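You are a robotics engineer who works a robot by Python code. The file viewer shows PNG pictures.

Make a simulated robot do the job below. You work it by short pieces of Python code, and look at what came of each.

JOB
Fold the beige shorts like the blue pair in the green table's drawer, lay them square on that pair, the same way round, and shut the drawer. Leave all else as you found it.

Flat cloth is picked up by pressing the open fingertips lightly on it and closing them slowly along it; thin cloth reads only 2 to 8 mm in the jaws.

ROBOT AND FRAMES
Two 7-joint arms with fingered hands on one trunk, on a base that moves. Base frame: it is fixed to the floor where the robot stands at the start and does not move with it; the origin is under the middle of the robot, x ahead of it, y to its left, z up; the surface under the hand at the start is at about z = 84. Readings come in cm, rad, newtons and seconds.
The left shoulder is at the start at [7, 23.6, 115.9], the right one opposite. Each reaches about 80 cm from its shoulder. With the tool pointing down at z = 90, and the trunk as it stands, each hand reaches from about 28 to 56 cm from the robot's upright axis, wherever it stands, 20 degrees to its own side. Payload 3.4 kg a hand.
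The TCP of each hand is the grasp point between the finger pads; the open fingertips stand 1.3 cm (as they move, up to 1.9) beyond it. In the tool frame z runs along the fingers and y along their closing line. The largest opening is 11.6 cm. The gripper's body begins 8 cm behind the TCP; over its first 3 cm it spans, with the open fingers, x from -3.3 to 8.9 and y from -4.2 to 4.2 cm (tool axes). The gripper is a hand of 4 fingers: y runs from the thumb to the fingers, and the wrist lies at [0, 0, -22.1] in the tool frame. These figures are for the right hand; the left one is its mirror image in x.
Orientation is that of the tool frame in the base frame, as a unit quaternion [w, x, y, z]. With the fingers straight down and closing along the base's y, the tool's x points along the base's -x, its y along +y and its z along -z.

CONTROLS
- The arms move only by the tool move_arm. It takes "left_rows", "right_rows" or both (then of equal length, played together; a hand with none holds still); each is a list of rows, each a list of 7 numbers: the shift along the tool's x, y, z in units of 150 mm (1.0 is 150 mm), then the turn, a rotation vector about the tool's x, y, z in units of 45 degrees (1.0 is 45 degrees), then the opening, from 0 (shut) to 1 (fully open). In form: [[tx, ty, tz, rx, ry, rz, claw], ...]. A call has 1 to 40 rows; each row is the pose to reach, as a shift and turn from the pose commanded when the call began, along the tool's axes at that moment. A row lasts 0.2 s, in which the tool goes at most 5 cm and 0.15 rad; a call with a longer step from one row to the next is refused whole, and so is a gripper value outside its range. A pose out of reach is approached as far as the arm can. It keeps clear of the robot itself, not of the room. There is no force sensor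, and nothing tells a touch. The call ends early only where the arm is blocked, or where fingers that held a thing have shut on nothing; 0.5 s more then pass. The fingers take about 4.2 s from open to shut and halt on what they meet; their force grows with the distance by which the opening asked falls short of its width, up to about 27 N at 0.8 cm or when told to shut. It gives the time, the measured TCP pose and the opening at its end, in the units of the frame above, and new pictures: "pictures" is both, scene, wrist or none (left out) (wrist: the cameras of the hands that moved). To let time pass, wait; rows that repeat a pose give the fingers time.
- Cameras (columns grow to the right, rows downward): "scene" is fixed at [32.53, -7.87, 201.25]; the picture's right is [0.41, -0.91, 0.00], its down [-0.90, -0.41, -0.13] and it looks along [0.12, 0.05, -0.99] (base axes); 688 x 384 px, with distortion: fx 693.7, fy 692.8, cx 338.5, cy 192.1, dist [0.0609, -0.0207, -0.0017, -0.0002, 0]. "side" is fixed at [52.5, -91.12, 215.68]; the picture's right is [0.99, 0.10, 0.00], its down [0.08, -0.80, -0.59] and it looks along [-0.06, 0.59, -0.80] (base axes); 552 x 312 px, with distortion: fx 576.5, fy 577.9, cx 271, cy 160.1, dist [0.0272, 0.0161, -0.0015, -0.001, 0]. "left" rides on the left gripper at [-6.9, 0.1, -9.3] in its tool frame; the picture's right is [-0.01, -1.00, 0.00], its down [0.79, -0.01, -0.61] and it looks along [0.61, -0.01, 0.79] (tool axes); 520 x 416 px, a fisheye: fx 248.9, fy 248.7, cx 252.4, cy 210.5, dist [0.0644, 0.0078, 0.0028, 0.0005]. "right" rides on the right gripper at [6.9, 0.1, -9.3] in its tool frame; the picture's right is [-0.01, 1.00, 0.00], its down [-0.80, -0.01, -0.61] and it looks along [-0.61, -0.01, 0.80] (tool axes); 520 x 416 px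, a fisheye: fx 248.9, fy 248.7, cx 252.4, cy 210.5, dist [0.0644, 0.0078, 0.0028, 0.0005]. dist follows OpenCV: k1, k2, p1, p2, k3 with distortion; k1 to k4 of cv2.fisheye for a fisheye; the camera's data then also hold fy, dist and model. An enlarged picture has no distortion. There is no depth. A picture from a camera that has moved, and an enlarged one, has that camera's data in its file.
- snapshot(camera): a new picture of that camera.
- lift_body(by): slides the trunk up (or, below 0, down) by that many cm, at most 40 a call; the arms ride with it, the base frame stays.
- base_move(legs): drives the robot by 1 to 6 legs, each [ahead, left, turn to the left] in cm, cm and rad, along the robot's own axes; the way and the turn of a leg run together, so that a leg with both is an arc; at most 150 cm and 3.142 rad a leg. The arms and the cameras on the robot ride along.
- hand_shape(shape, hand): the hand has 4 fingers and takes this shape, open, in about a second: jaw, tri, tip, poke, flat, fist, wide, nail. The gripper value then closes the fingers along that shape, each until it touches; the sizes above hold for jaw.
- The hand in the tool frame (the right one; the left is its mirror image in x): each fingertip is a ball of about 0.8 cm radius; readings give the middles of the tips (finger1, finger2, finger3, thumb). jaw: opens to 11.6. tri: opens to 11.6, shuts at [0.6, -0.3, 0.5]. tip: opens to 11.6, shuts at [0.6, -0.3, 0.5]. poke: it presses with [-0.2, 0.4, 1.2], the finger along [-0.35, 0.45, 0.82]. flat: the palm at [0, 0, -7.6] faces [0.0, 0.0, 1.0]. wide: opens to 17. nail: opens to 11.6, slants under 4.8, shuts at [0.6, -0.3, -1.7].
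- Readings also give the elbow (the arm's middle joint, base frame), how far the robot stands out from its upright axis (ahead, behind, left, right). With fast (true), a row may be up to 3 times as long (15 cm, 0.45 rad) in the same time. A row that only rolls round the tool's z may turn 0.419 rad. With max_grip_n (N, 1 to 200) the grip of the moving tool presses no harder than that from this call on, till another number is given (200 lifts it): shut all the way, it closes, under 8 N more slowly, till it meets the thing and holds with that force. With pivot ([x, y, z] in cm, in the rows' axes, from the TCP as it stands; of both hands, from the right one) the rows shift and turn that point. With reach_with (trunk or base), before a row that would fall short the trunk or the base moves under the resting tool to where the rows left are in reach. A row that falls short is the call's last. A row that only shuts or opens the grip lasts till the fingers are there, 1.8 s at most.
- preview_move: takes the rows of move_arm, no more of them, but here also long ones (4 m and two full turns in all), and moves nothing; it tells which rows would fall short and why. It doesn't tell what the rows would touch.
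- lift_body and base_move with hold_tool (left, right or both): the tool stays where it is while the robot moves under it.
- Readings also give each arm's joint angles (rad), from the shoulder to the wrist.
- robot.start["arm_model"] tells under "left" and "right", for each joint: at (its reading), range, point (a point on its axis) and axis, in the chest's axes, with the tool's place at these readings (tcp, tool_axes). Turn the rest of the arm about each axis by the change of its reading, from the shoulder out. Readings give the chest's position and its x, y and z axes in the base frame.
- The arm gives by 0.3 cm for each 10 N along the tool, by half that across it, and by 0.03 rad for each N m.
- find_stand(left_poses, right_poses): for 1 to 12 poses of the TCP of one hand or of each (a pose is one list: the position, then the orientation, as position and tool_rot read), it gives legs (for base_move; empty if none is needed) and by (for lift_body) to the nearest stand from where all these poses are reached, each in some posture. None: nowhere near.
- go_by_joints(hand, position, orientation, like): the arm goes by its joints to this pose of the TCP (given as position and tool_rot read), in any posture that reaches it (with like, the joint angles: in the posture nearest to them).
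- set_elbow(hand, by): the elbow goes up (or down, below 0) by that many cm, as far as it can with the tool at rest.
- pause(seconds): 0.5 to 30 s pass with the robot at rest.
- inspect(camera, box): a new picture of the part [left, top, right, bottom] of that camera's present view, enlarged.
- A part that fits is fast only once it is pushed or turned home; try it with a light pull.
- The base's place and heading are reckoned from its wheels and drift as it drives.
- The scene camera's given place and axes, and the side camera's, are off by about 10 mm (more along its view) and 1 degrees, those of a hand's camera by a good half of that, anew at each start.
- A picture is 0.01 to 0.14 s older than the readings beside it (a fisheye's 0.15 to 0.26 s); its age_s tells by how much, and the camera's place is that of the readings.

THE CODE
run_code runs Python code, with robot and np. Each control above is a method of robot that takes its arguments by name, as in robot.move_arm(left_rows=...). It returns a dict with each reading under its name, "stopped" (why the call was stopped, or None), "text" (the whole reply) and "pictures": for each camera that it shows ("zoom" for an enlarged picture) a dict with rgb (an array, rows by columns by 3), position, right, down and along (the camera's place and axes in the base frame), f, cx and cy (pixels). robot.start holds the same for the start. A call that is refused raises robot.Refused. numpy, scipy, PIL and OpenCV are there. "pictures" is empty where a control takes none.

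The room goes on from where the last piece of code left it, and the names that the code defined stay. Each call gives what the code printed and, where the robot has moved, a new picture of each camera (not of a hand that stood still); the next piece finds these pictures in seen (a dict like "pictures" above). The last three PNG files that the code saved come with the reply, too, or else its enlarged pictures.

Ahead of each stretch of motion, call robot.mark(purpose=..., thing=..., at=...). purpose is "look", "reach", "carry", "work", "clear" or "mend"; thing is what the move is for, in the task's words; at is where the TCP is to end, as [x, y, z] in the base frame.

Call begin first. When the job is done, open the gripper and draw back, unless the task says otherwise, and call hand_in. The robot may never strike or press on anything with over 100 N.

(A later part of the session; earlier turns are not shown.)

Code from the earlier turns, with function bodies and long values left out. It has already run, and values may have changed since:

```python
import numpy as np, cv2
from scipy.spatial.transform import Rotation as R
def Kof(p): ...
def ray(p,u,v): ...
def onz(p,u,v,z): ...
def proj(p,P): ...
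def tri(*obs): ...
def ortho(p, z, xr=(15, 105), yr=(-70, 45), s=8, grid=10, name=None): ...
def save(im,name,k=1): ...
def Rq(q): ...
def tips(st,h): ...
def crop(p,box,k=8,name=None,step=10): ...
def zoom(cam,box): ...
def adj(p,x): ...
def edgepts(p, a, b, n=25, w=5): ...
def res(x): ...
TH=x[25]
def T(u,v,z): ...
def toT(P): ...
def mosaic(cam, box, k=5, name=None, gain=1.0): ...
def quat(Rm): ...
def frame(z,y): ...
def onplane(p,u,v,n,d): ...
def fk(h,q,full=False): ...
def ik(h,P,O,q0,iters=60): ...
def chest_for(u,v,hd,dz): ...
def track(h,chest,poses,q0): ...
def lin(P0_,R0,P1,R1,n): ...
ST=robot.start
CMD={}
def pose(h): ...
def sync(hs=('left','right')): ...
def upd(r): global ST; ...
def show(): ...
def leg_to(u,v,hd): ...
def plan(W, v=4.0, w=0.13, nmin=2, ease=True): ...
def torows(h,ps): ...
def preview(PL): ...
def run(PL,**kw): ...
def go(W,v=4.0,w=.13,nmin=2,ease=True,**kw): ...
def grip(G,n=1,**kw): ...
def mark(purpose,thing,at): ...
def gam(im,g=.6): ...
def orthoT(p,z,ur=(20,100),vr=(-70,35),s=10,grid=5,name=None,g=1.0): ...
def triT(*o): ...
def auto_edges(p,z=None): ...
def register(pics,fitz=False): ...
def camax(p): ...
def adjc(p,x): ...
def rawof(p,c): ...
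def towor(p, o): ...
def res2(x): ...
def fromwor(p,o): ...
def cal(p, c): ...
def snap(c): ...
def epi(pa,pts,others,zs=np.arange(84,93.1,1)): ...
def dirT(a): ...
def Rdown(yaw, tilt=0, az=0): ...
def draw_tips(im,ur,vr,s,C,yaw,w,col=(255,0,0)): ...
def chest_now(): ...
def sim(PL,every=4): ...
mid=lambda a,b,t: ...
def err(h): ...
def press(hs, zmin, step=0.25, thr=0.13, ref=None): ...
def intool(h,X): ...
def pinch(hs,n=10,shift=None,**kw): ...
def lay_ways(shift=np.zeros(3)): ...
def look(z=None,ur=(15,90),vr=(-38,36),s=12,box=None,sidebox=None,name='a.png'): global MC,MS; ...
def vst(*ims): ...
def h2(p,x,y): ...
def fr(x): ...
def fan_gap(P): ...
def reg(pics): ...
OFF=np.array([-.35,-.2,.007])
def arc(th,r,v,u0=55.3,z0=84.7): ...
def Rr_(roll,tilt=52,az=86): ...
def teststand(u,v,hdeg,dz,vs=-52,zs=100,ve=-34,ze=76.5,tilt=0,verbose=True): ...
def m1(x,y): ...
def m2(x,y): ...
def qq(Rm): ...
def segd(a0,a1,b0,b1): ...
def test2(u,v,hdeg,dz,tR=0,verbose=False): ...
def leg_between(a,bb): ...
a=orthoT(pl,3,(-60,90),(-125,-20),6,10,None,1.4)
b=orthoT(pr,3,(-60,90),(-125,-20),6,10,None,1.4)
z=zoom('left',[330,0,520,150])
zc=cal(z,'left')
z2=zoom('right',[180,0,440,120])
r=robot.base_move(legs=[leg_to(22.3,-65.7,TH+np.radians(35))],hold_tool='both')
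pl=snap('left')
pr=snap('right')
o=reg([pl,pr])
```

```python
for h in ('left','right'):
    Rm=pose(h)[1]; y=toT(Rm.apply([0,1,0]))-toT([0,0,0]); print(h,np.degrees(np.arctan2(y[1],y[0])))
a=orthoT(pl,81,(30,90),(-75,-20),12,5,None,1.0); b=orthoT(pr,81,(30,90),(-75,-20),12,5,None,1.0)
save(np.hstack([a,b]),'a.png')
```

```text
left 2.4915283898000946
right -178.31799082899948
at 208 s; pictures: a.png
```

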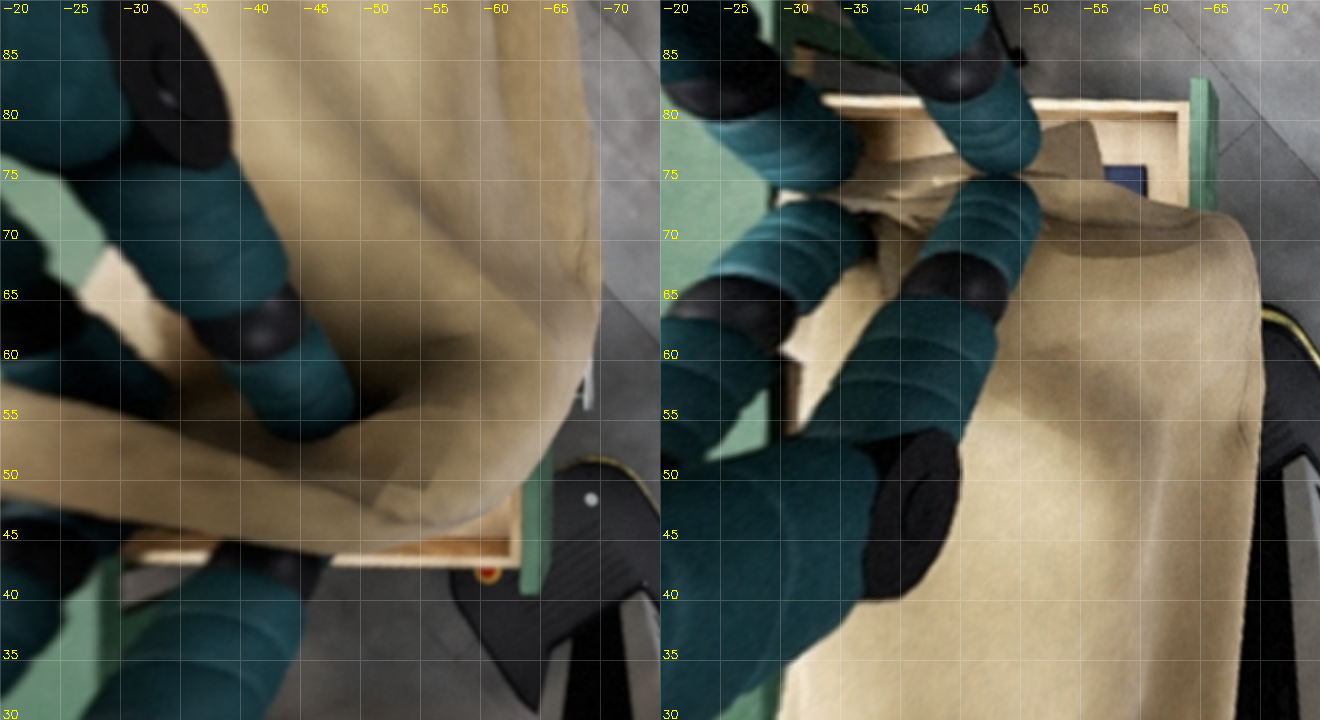

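```python
OFF=np.array([2.25,-1.45,-.018]); o=reg([pl,pr]); 
zl=cal(zoom('left',[230,50,380,290]),'left'); zr=cal(zoom('right',[150,50,300,290]),'right')
a=orthoT(zl,81,(36,60),(-70,-24),20,2,None,1.0); b=orthoT(zr,81,(68,92),(-70,-24),20,2,None,1.0)
save(np.vstack([b,a]),'a.png')
a=orthoT(pl,83.85,(20,105),(-40,38),9,5,None,1.0); b=orthoT(pr,83.85,(20,105),(-40,38),9,5,None,1.0)
save(np.hstack([a,b]),'b.png')
```

```text
offset [ 1.127 -1.118 -0.015] {'R': 3, 'L': 24, 'N': 3, 'F': 7}
at 209 s; pictures: a.png, b.png
```

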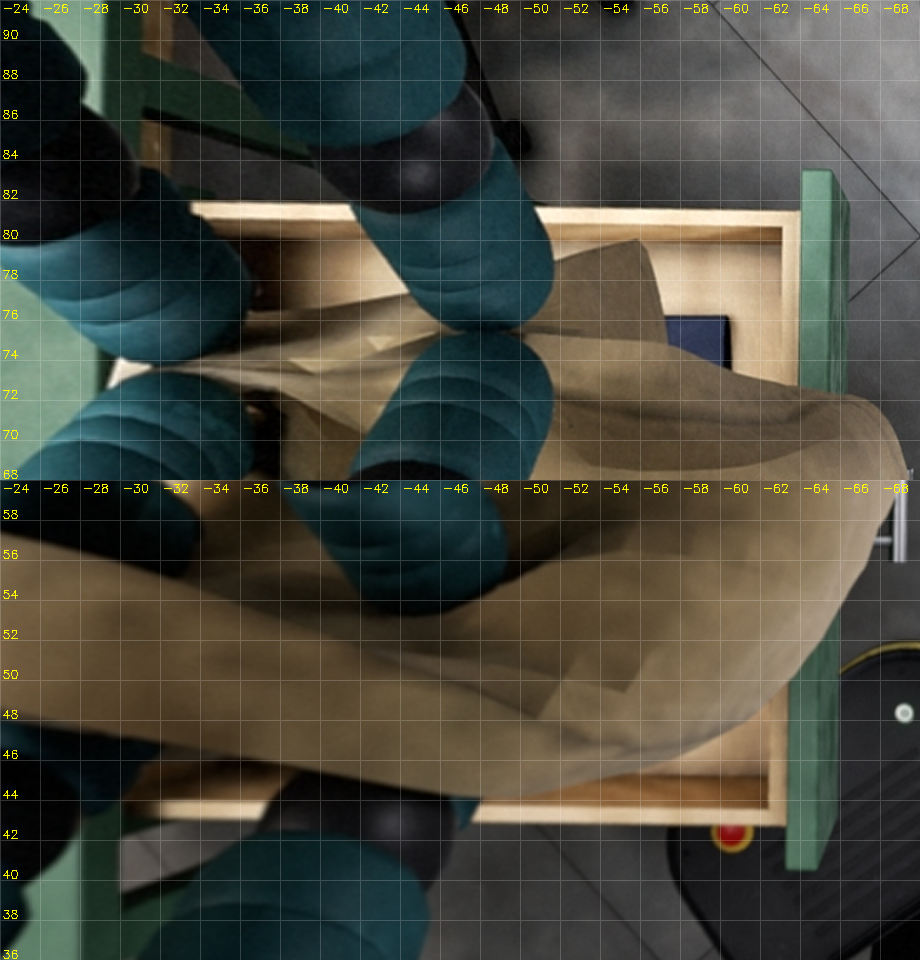

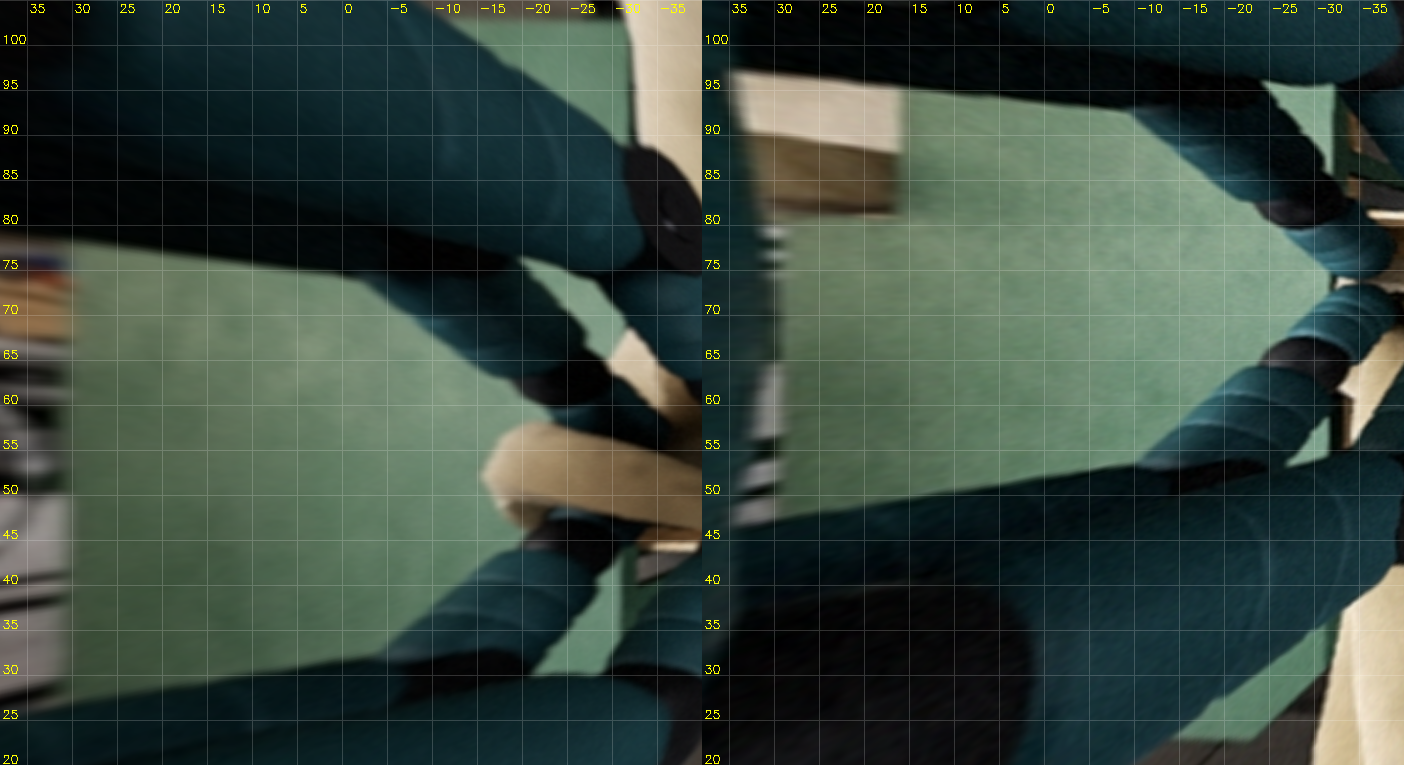

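```python
OFF=np.array([2.1,-1.35,-.016])
def D(u,v,z):
    c=T(50,0,0); return R.from_euler('z',OFF[2]).apply(T(u,v,z)-c)+c+T(OFF[0],OFF[1],0)
def toD(P):
    c=T(50,0,0); return toT(R.from_euler('z',-OFF[2]).apply(np.array(P)-c-T(OFF[0],OFF[1],0))+c)
def wor(p): return towor(p,OFF)
print([toD(pose(h)[0]).round(2) for h in ('left','right')])
bT=toT(np.r_[ST['robot x, y, heading'][:2],0]); hd=ST['robot x, y, heading'][2]
RL=CMD['left'][1]; RR=CMD['right'][1]
PATH=[(-61.4,98,73.3),(-59.5,93,75.0),(-57.5,89.5,75.2),(-52,84,75.1),(-45,80.5,74.9),(-38,78.5,74.6),(-34.5,77.7,74.5)]
ch=chest_for(bT[0],bT[1],hd,-4)
for h,du,Rm in (('left',-20.5,RL),('right',0,RR)):
    o=track(h,ch,[(D(u+du,v,z),Rm) for v,z,u in PATH],ST[h+'_joint angles'])
    for x in o: print(h,x[0].round(2),round(x[1],2),toT(x[2]).round(),round(x[3],1))
```

```text
[array([ 52.83, -61.31, 113.84]), array([ 73.34, -61.37, 113.93])]
left [ 1.81 -0.24 -1.49  1.53 -1.33  1.61 -1.9 ] 0.0 [ 40. -36. 118.] 45.6
left [ 1.73 -0.21 -1.59  1.53 -1.41  1.53 -1.96] 0.01 [ 40. -35. 116.] 45.7
left [ 1.68 -0.15 -1.66  1.57 -1.46  1.47 -1.98] 0.0 [ 40. -33. 115.] 45.0
left [ 1.6  -0.   -1.77  1.64 -1.55  1.37 -2.05] 0.02 [ 39. -29. 112.] 43.6
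left [ 1.56  0.18 -1.85  1.68 -1.6   1.3  -2.18] 0.02 [ 36. -25. 111.] 42.8
left [ 1.55  0.34 -1.89  1.68 -1.63  1.25 -2.34] 0.01 [ 33. -22. 110.] 42.9
left [ 1.54  0.4  -1.91  1.65 -1.63  1.23 -2.43] 0.0 [ 31. -20. 110.] 43.4
right [ 2.03  1.07 -1.87  1.86  1.81 -1.61 -1.82] 0.0 [ 65. -92. 118.] 39.2
right [ 1.93  1.   -1.92  1.78  1.75 -1.49 -1.84] 0.01 [ 66. -90. 117.] 40.8
right [ 1.85  0.93 -1.94  1.73  1.72 -1.41 -1.82] 0.0 [ 67. -88. 116.] 41.9
right [ 1.72  0.71 -1.96  1.54  1.7  -1.29 -1.79] 0.0 [ 68. -82. 114.] 45.4
right [ 1.61  0.44 -1.94  1.23  1.73 -1.25 -1.82] 0.0 [ 67. -74. 112.] 50.4
right [ 1.49  0.11 -1.91  0.77  1.77 -1.28 -1.94] 0.02 [ 64. -66. 109.] 55.6
right [ 1.38 -0.21 -1.88  0.2   1.8  -1.33 -2.17] 0.32 [ 57. -60. 106.] 58.0
at 209 s; pictures: none, as the robot has not moved
```

```python
mark('carry','beige shorts onto the blue pair',D(73.3,-61.4,94))
r=robot.lift_body(by=-20); upd(r); sync(); print(r['stopped']); show()
pl=snap('left'); pr=snap('right')
save(np.hstack([pl['rgb'],pr['rgb']]),'c.png',1.8)
m=mosaic('scene',[500,130,688,384],4,'a.png')
```

```text
None
left T [ 53.89 -62.7   93.85] cmd-err [0. 0. 0.] rot-err 0.0 w 1.43 q [1.82, -0.21, -1.48, 1.58, -1.33, 1.6, -1.88] elb [ 41. -35. 114.]
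right T [ 74.4  -63.1   93.98] cmd-err [0. 0. 0.] rot-err 0.0 w 1.33 q [2.04, 1.07, -1.87, 1.89, 1.81, -1.62, -1.79] elb [ 66. -92. 114.]
base [ 21.6 -65.5] 0.589 chest z 107.89 t 212.0
at 213 s; pictures: scene, right, left, side, c.png, a.png
```

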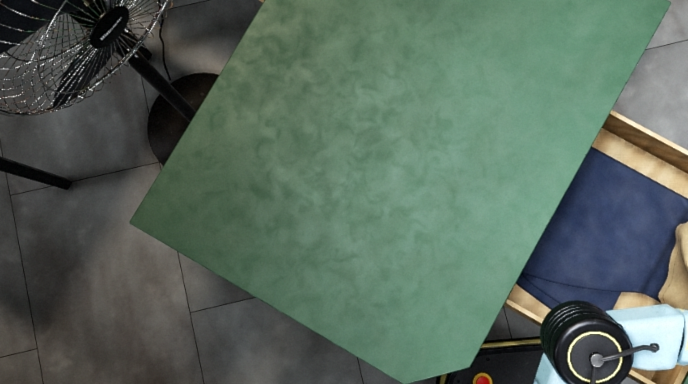

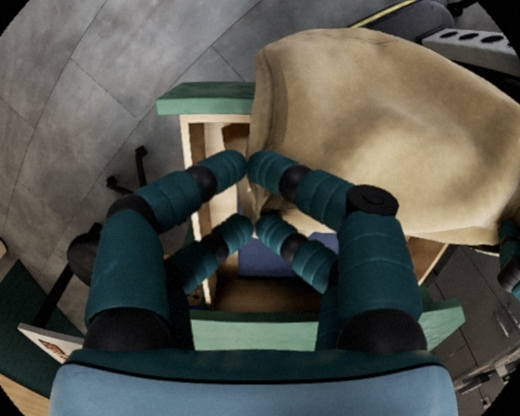

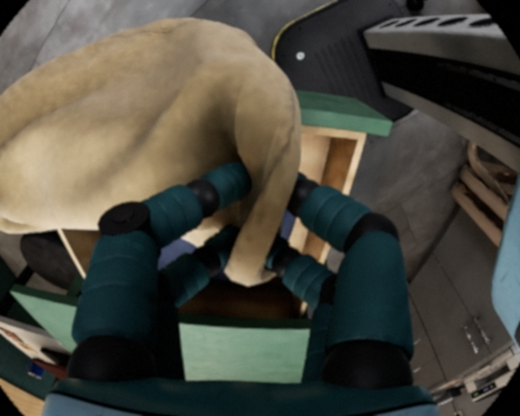

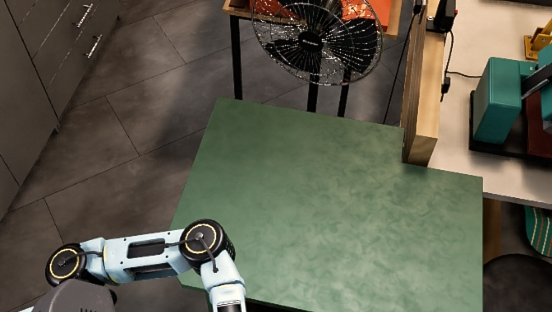

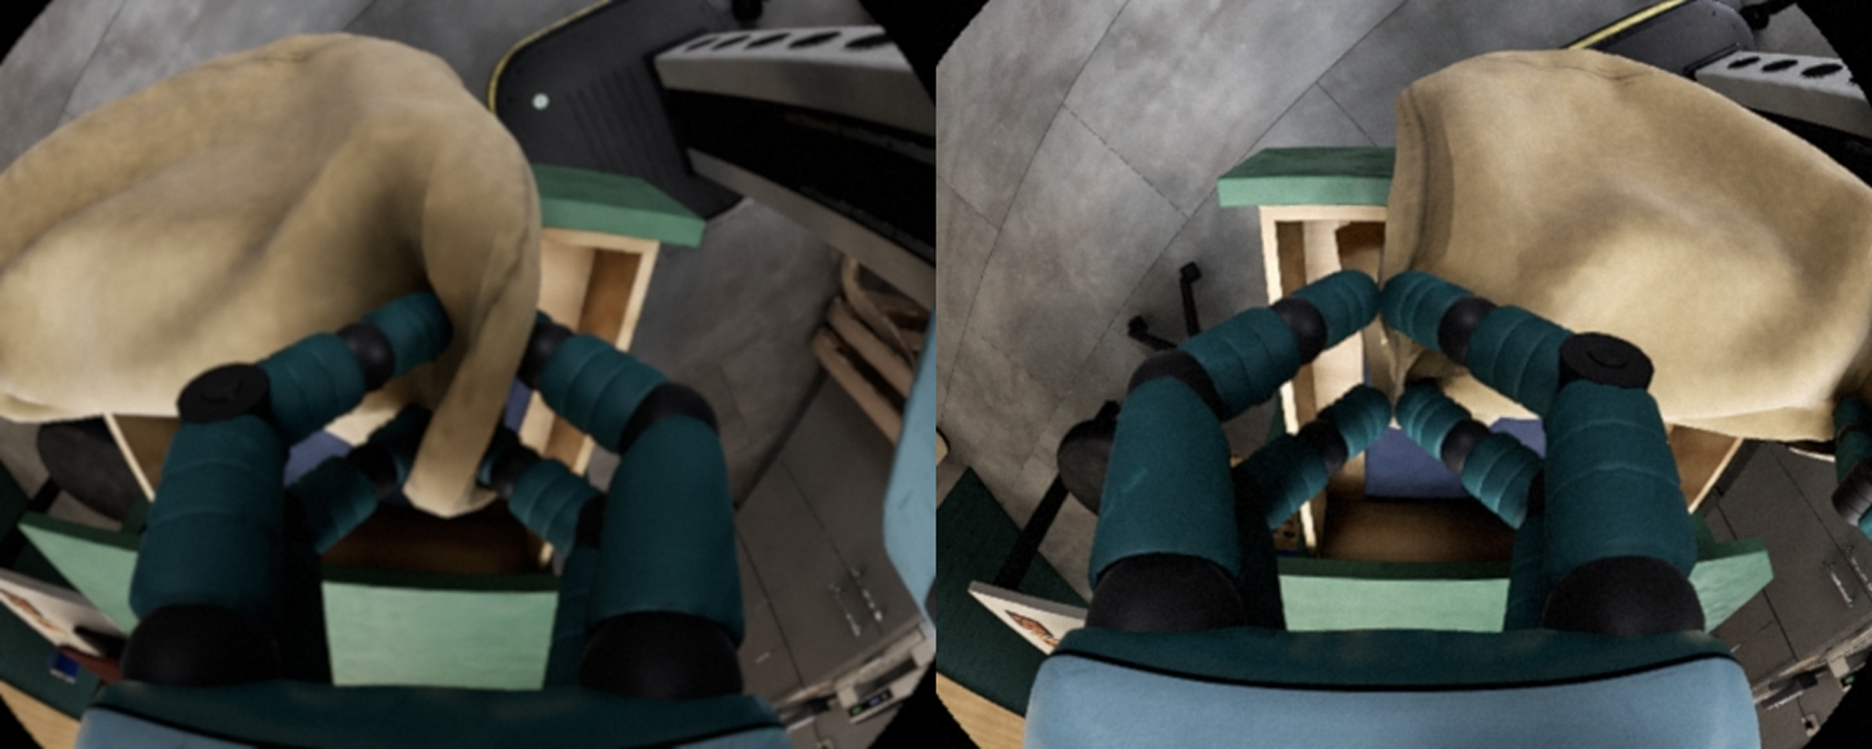

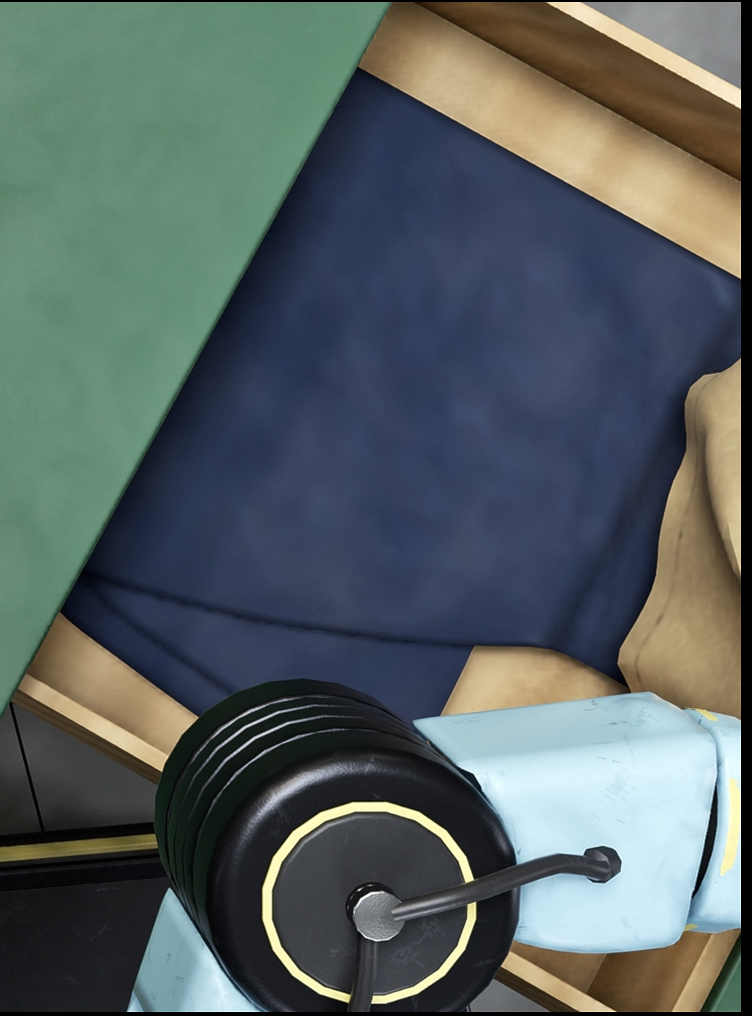

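```python
for nm,p in (('inner corner',(690,380)),('hem',(688,440)),('hem2',(655,570)),('hem3',(618,660))):
    print(nm,[toD(onz(m,*p,z)).round(1).tolist() for z in (74.5,78)])
print('blue',[toD(onz(m,*p,74.3)).round(1).tolist() for p in ((358,68),(740,278),(472,647),(552,648),(62,612))])
z=zoom('right',[170,100,290,290]); save(gam(z['rgb'],1.2),'a.png',2)
z=zoom('scene',[620,205,688,320]); save(z['rgb'],'b.png',2)
```

```text
inner corner [[70.9, -52.4, 74.5], [69.9, -51.1, 78.0]]
hem [[68.4, -53.6, 74.5], [67.5, -52.2, 78.0]]
hem2 [[62.4, -55.0, 74.5], [61.6, -53.6, 78.0]]
hem3 [[57.9, -55.4, 74.5], [57.2, -54.0, 78.0]]
blue [[76.3, -32.4, 74.3], [76.4, -52.3, 74.3], [55.1, -49.4, 74.3], [56.9, -52.6, 74.3], [47.1, -32.5, 74.3]]
at 213 s; pictures: a.png, b.png
```

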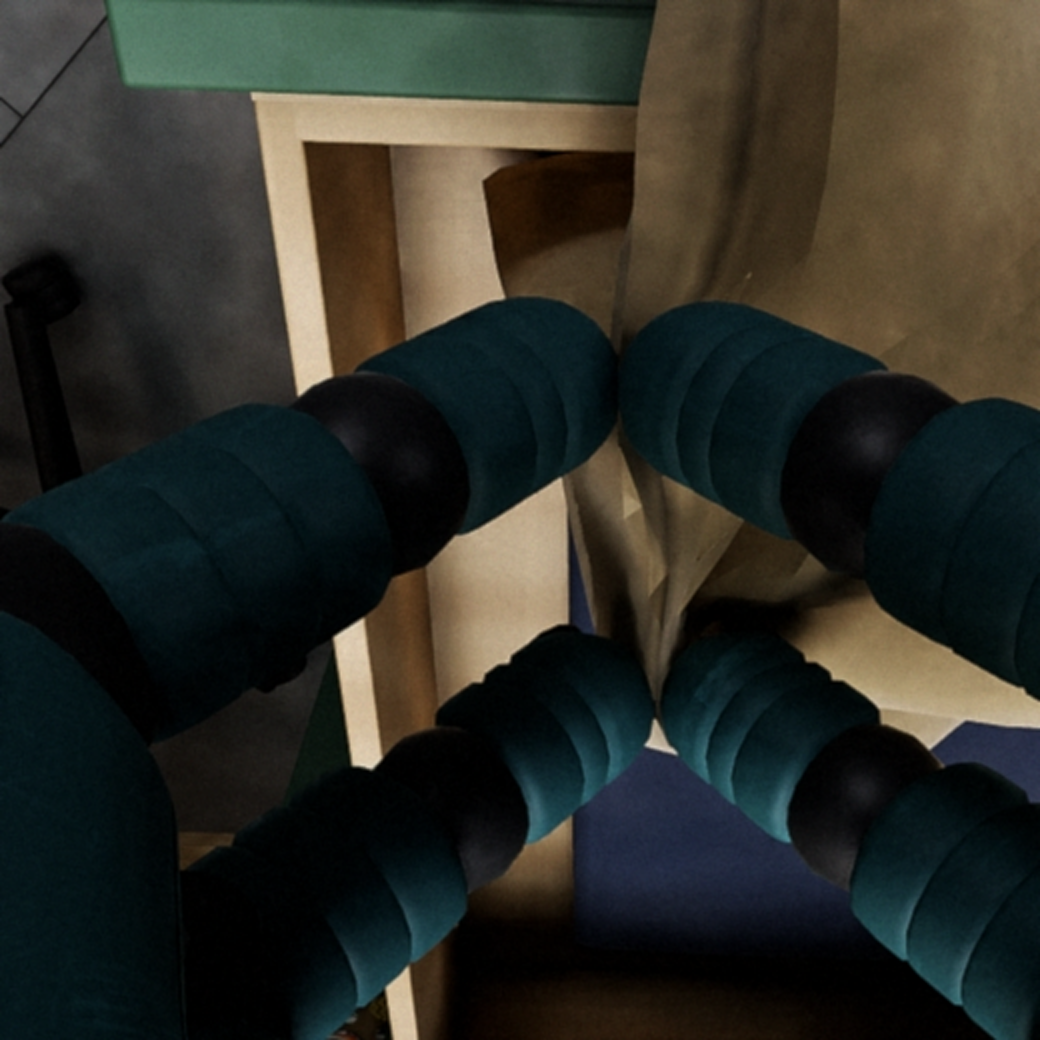

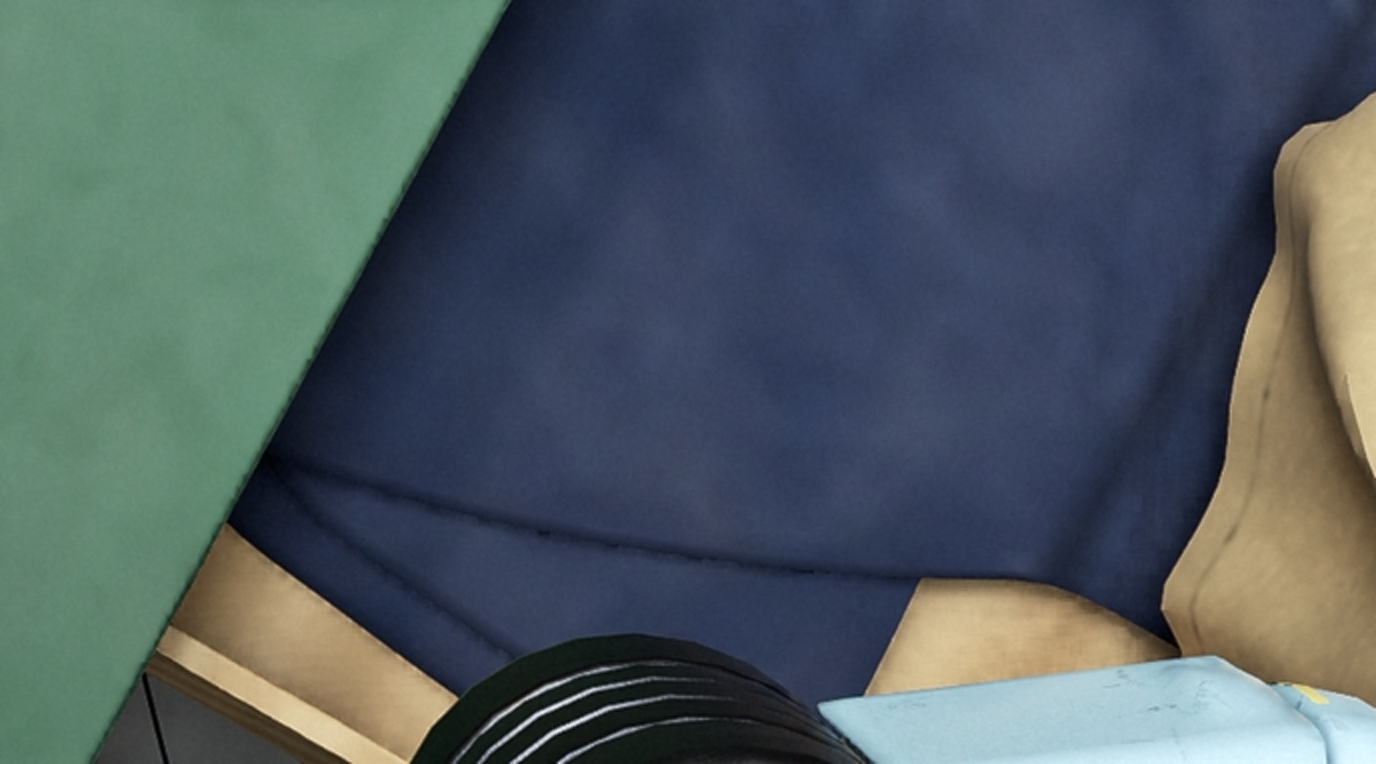

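```python
def LAY(pts,tR=None):
    W={'left':[],'right':[]}
    for i,p in enumerate(pts):
        v,z,u=p[:3]; Rl,Rr=(p[3] if len(p)>3 else (RL,RR))
        W['left'].append((D(u-20.5,v,z),Rl,0)); W['right'].append((D(u,v,z),Rr,0))
    return W
W=LAY([(-58,90.2,74.5),(-51,85.3,75.1)])
PL=plan(W,v=1.4); preview(PL)
mark('carry','beige shorts onto the blue pair',D(75.1,-51,85.3))
run(PL); show()
def view(g=1.15):
    global pl,pr,m
    pl=snap('left'); pr=snap('right')
    save(gam(np.hstack([pl['rgb'],pr['rgb']]),g),'c.png',1.8)
    m=mosaic('scene',[500,130,688,384],4,'a.png')
view()
```

```text
every row is in reach
left fingertips at the last pose, as now bent (base frame): [[49.4, -60.7, 85.2], [50.0, -56.9, 85.1], [48.4, -56.8, 85.1], [47.8, -60.5, 85.1]]
right fingertips at the last pose, as now bent (base frame): [[68.7, -63.4, 85.2], [68.8, -59.6, 85.1], [70.4, -59.7, 85.1], [70.3, -63.4, 85.1]]
left T [ 55.91 -52.47  85.29] cmd-err [ 0.03 -0.05 -0.01] rot-err 0.003 w 1.43 q [1.67, 0.07, -1.67, 1.72, -1.48, 1.47, -2.05] elb [ 38. -28. 110.]
right T [ 76.3  -52.66  85.24] cmd-err [-0.08  0.08 -0.06] rot-err 0.0 w 1.33 q [1.81, 0.7, -1.91, 1.56, 1.76, -1.39, -1.76] elb [ 68. -82. 112.]
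base [ 21.6 -65.5] 0.589 chest z 107.84 t 216.2
at 217 s; pictures: scene, right, left, side, c.png, a.png
```

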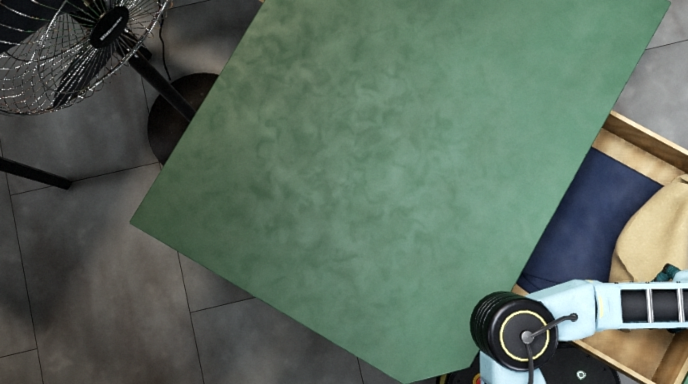

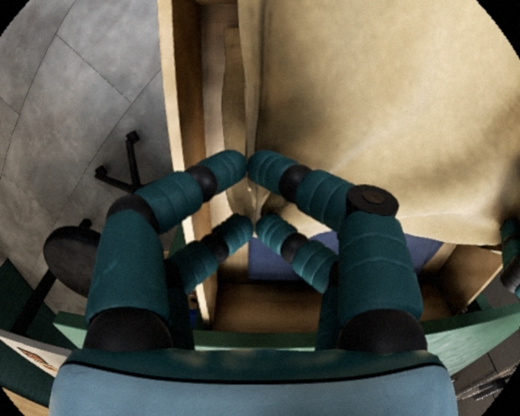

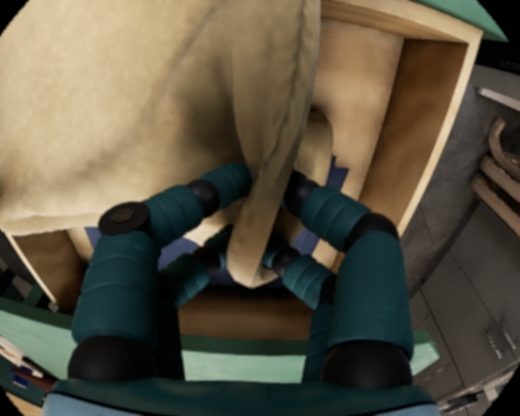

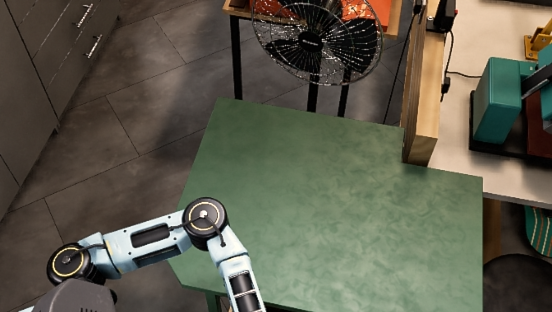

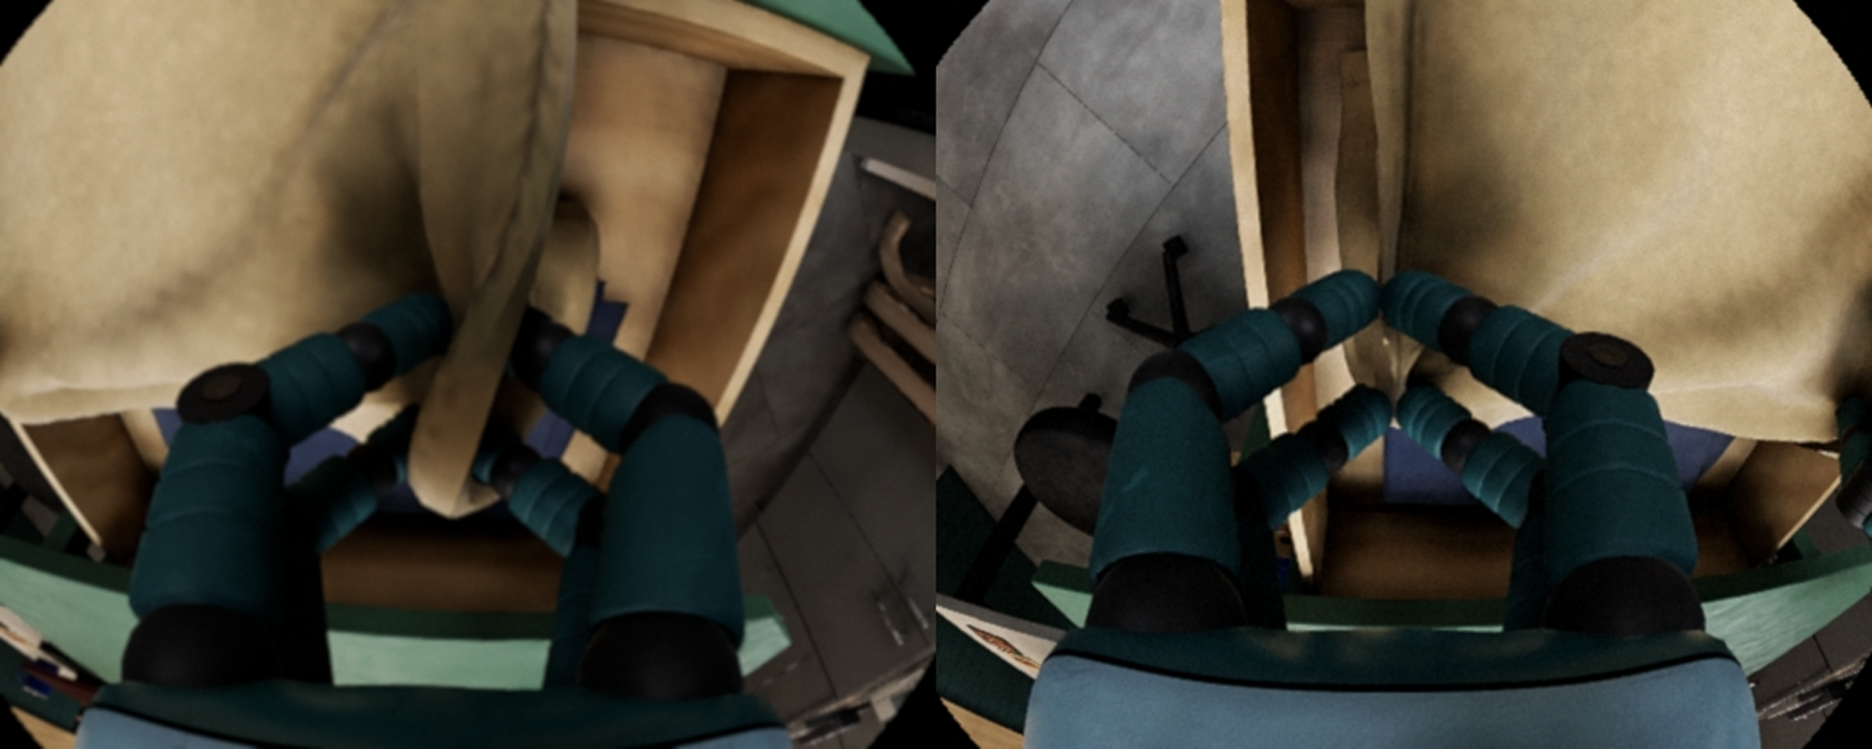

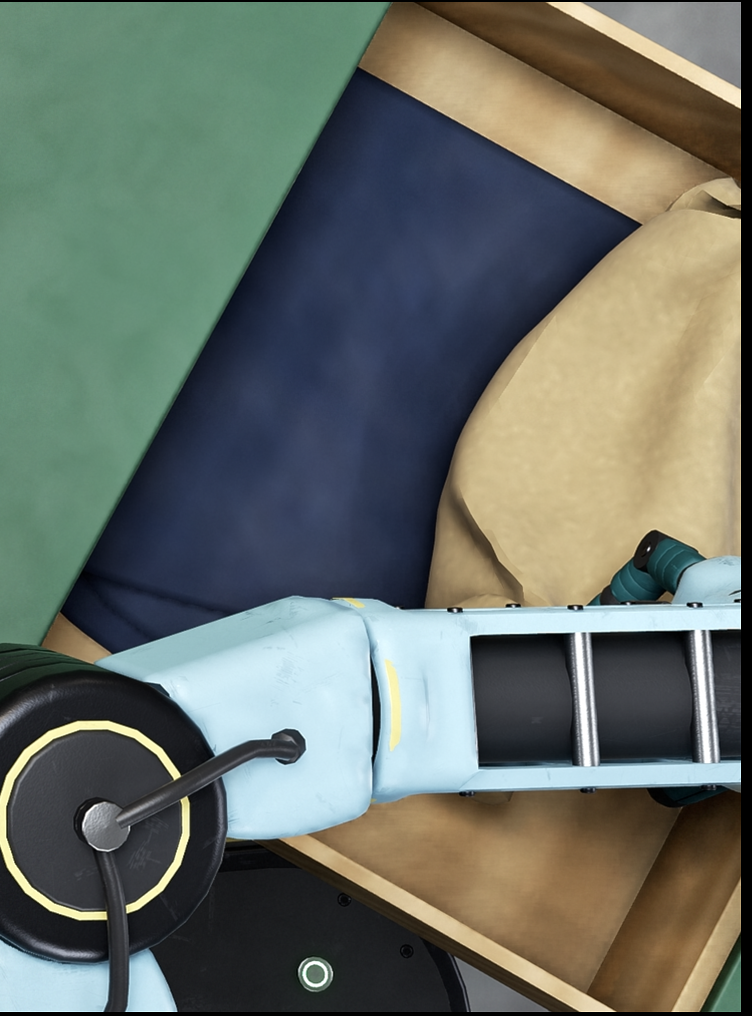

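```python
print([toD(onz(m,*p,78)).round(1).tolist() for p in ((640,226),(520,340),(455,450),(428,600))])
W=LAY([(-42,81,74.9)])
PL=plan(W,v=1.4); preview(PL)
mark('carry','beige shorts onto the blue pair',D(74.9,-42,81))
run(PL); show(); view()
print(ST['stopped'])
```

```text
[[75.0, -45.9, 78.0], [67.7, -43.7, 78.0], [61.8, -43.4, 78.0], [55.3, -45.5, 78.0]]
every row is in reach
left fingertips at the last pose, as now bent (base frame): [[50.5, -51.7, 80.9], [51.1, -48.0, 80.8], [49.5, -47.8, 80.8], [48.9, -51.6, 80.8]]
right fingertips at the last pose, as now bent (base frame): [[69.8, -54.4, 80.9], [69.8, -50.6, 80.8], [71.4, -50.8, 80.8], [71.4, -54.5, 80.8]]
left T [ 55.76 -43.33  80.98] cmd-err [-0.06  0.08 -0.02] rot-err 0.002 w 1.43 q [1.61, 0.31, -1.75, 1.77, -1.56, 1.4, -2.23] elb [ 34. -23. 108.]
right T [ 76.27 -43.63  80.97] cmd-err [-0.06  0.11 -0.03] rot-err 0.0 w 1.33 q [1.66, 0.35, -1.87, 1.16, 1.75, -1.36, -1.81] elb [ 67. -72. 109.]
base [ 21.6 -65.5] 0.589 chest z 107.84 t 219.6
None
at 221 s; pictures: scene, right, left, side, c.png, a.png
```

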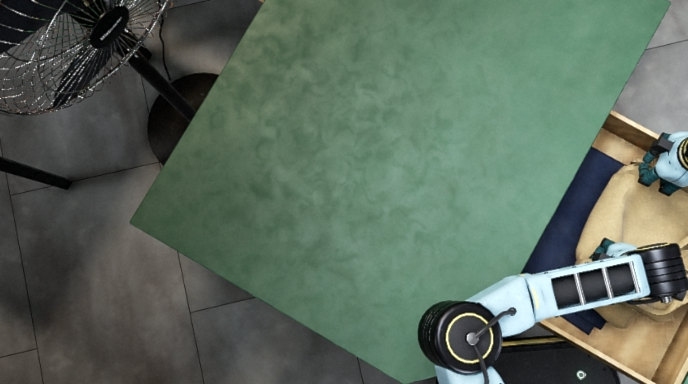

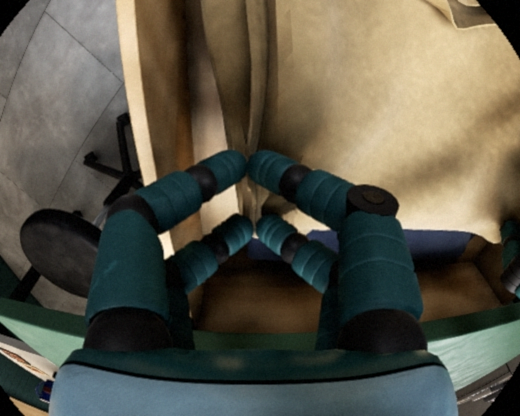

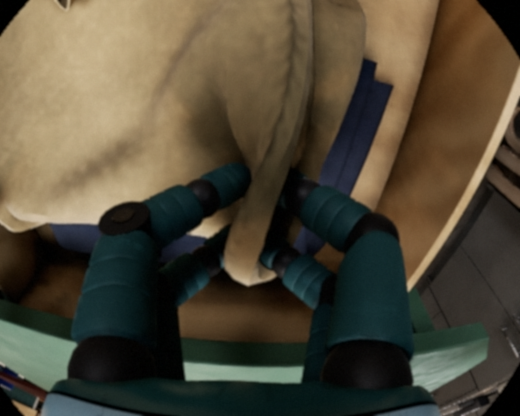

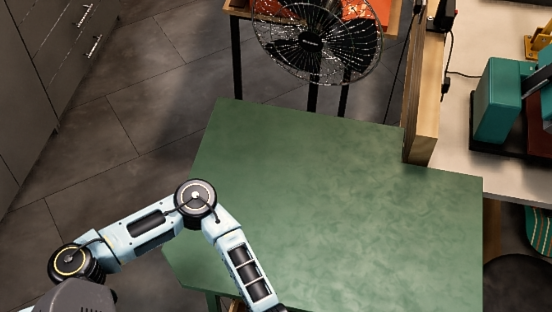

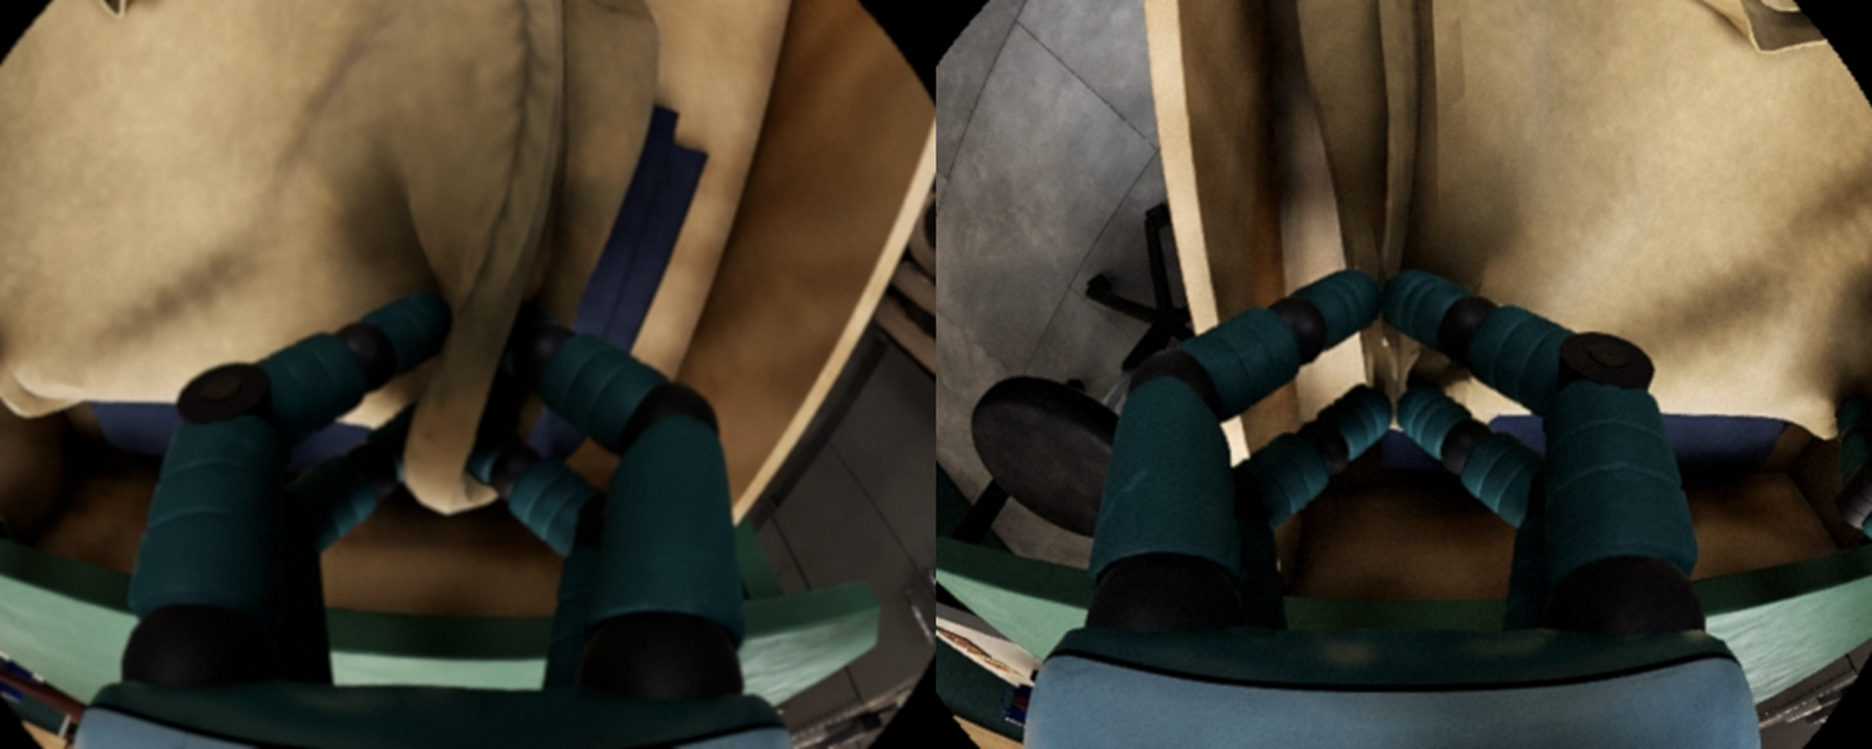

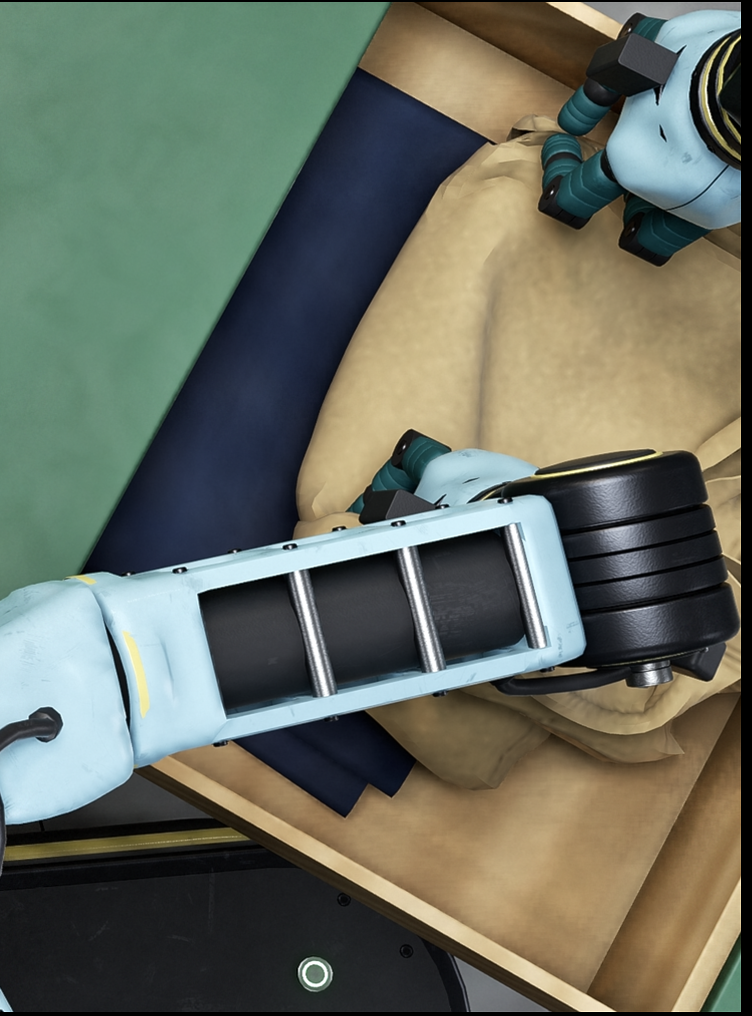

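```python
zr=zoom('right',[160,0,520,200]); zl=zoom('left',[0,0,400,200])
save(gam(zr['rgb'],1.2),'a.png',2); save(gam(zl['rgb'],1.2),'b.png',2)
save(zoom('scene',[600,200,688,340])['rgb'],'c.png',2)
```

```text
at 221 s; pictures: a.png, b.png, c.png
```

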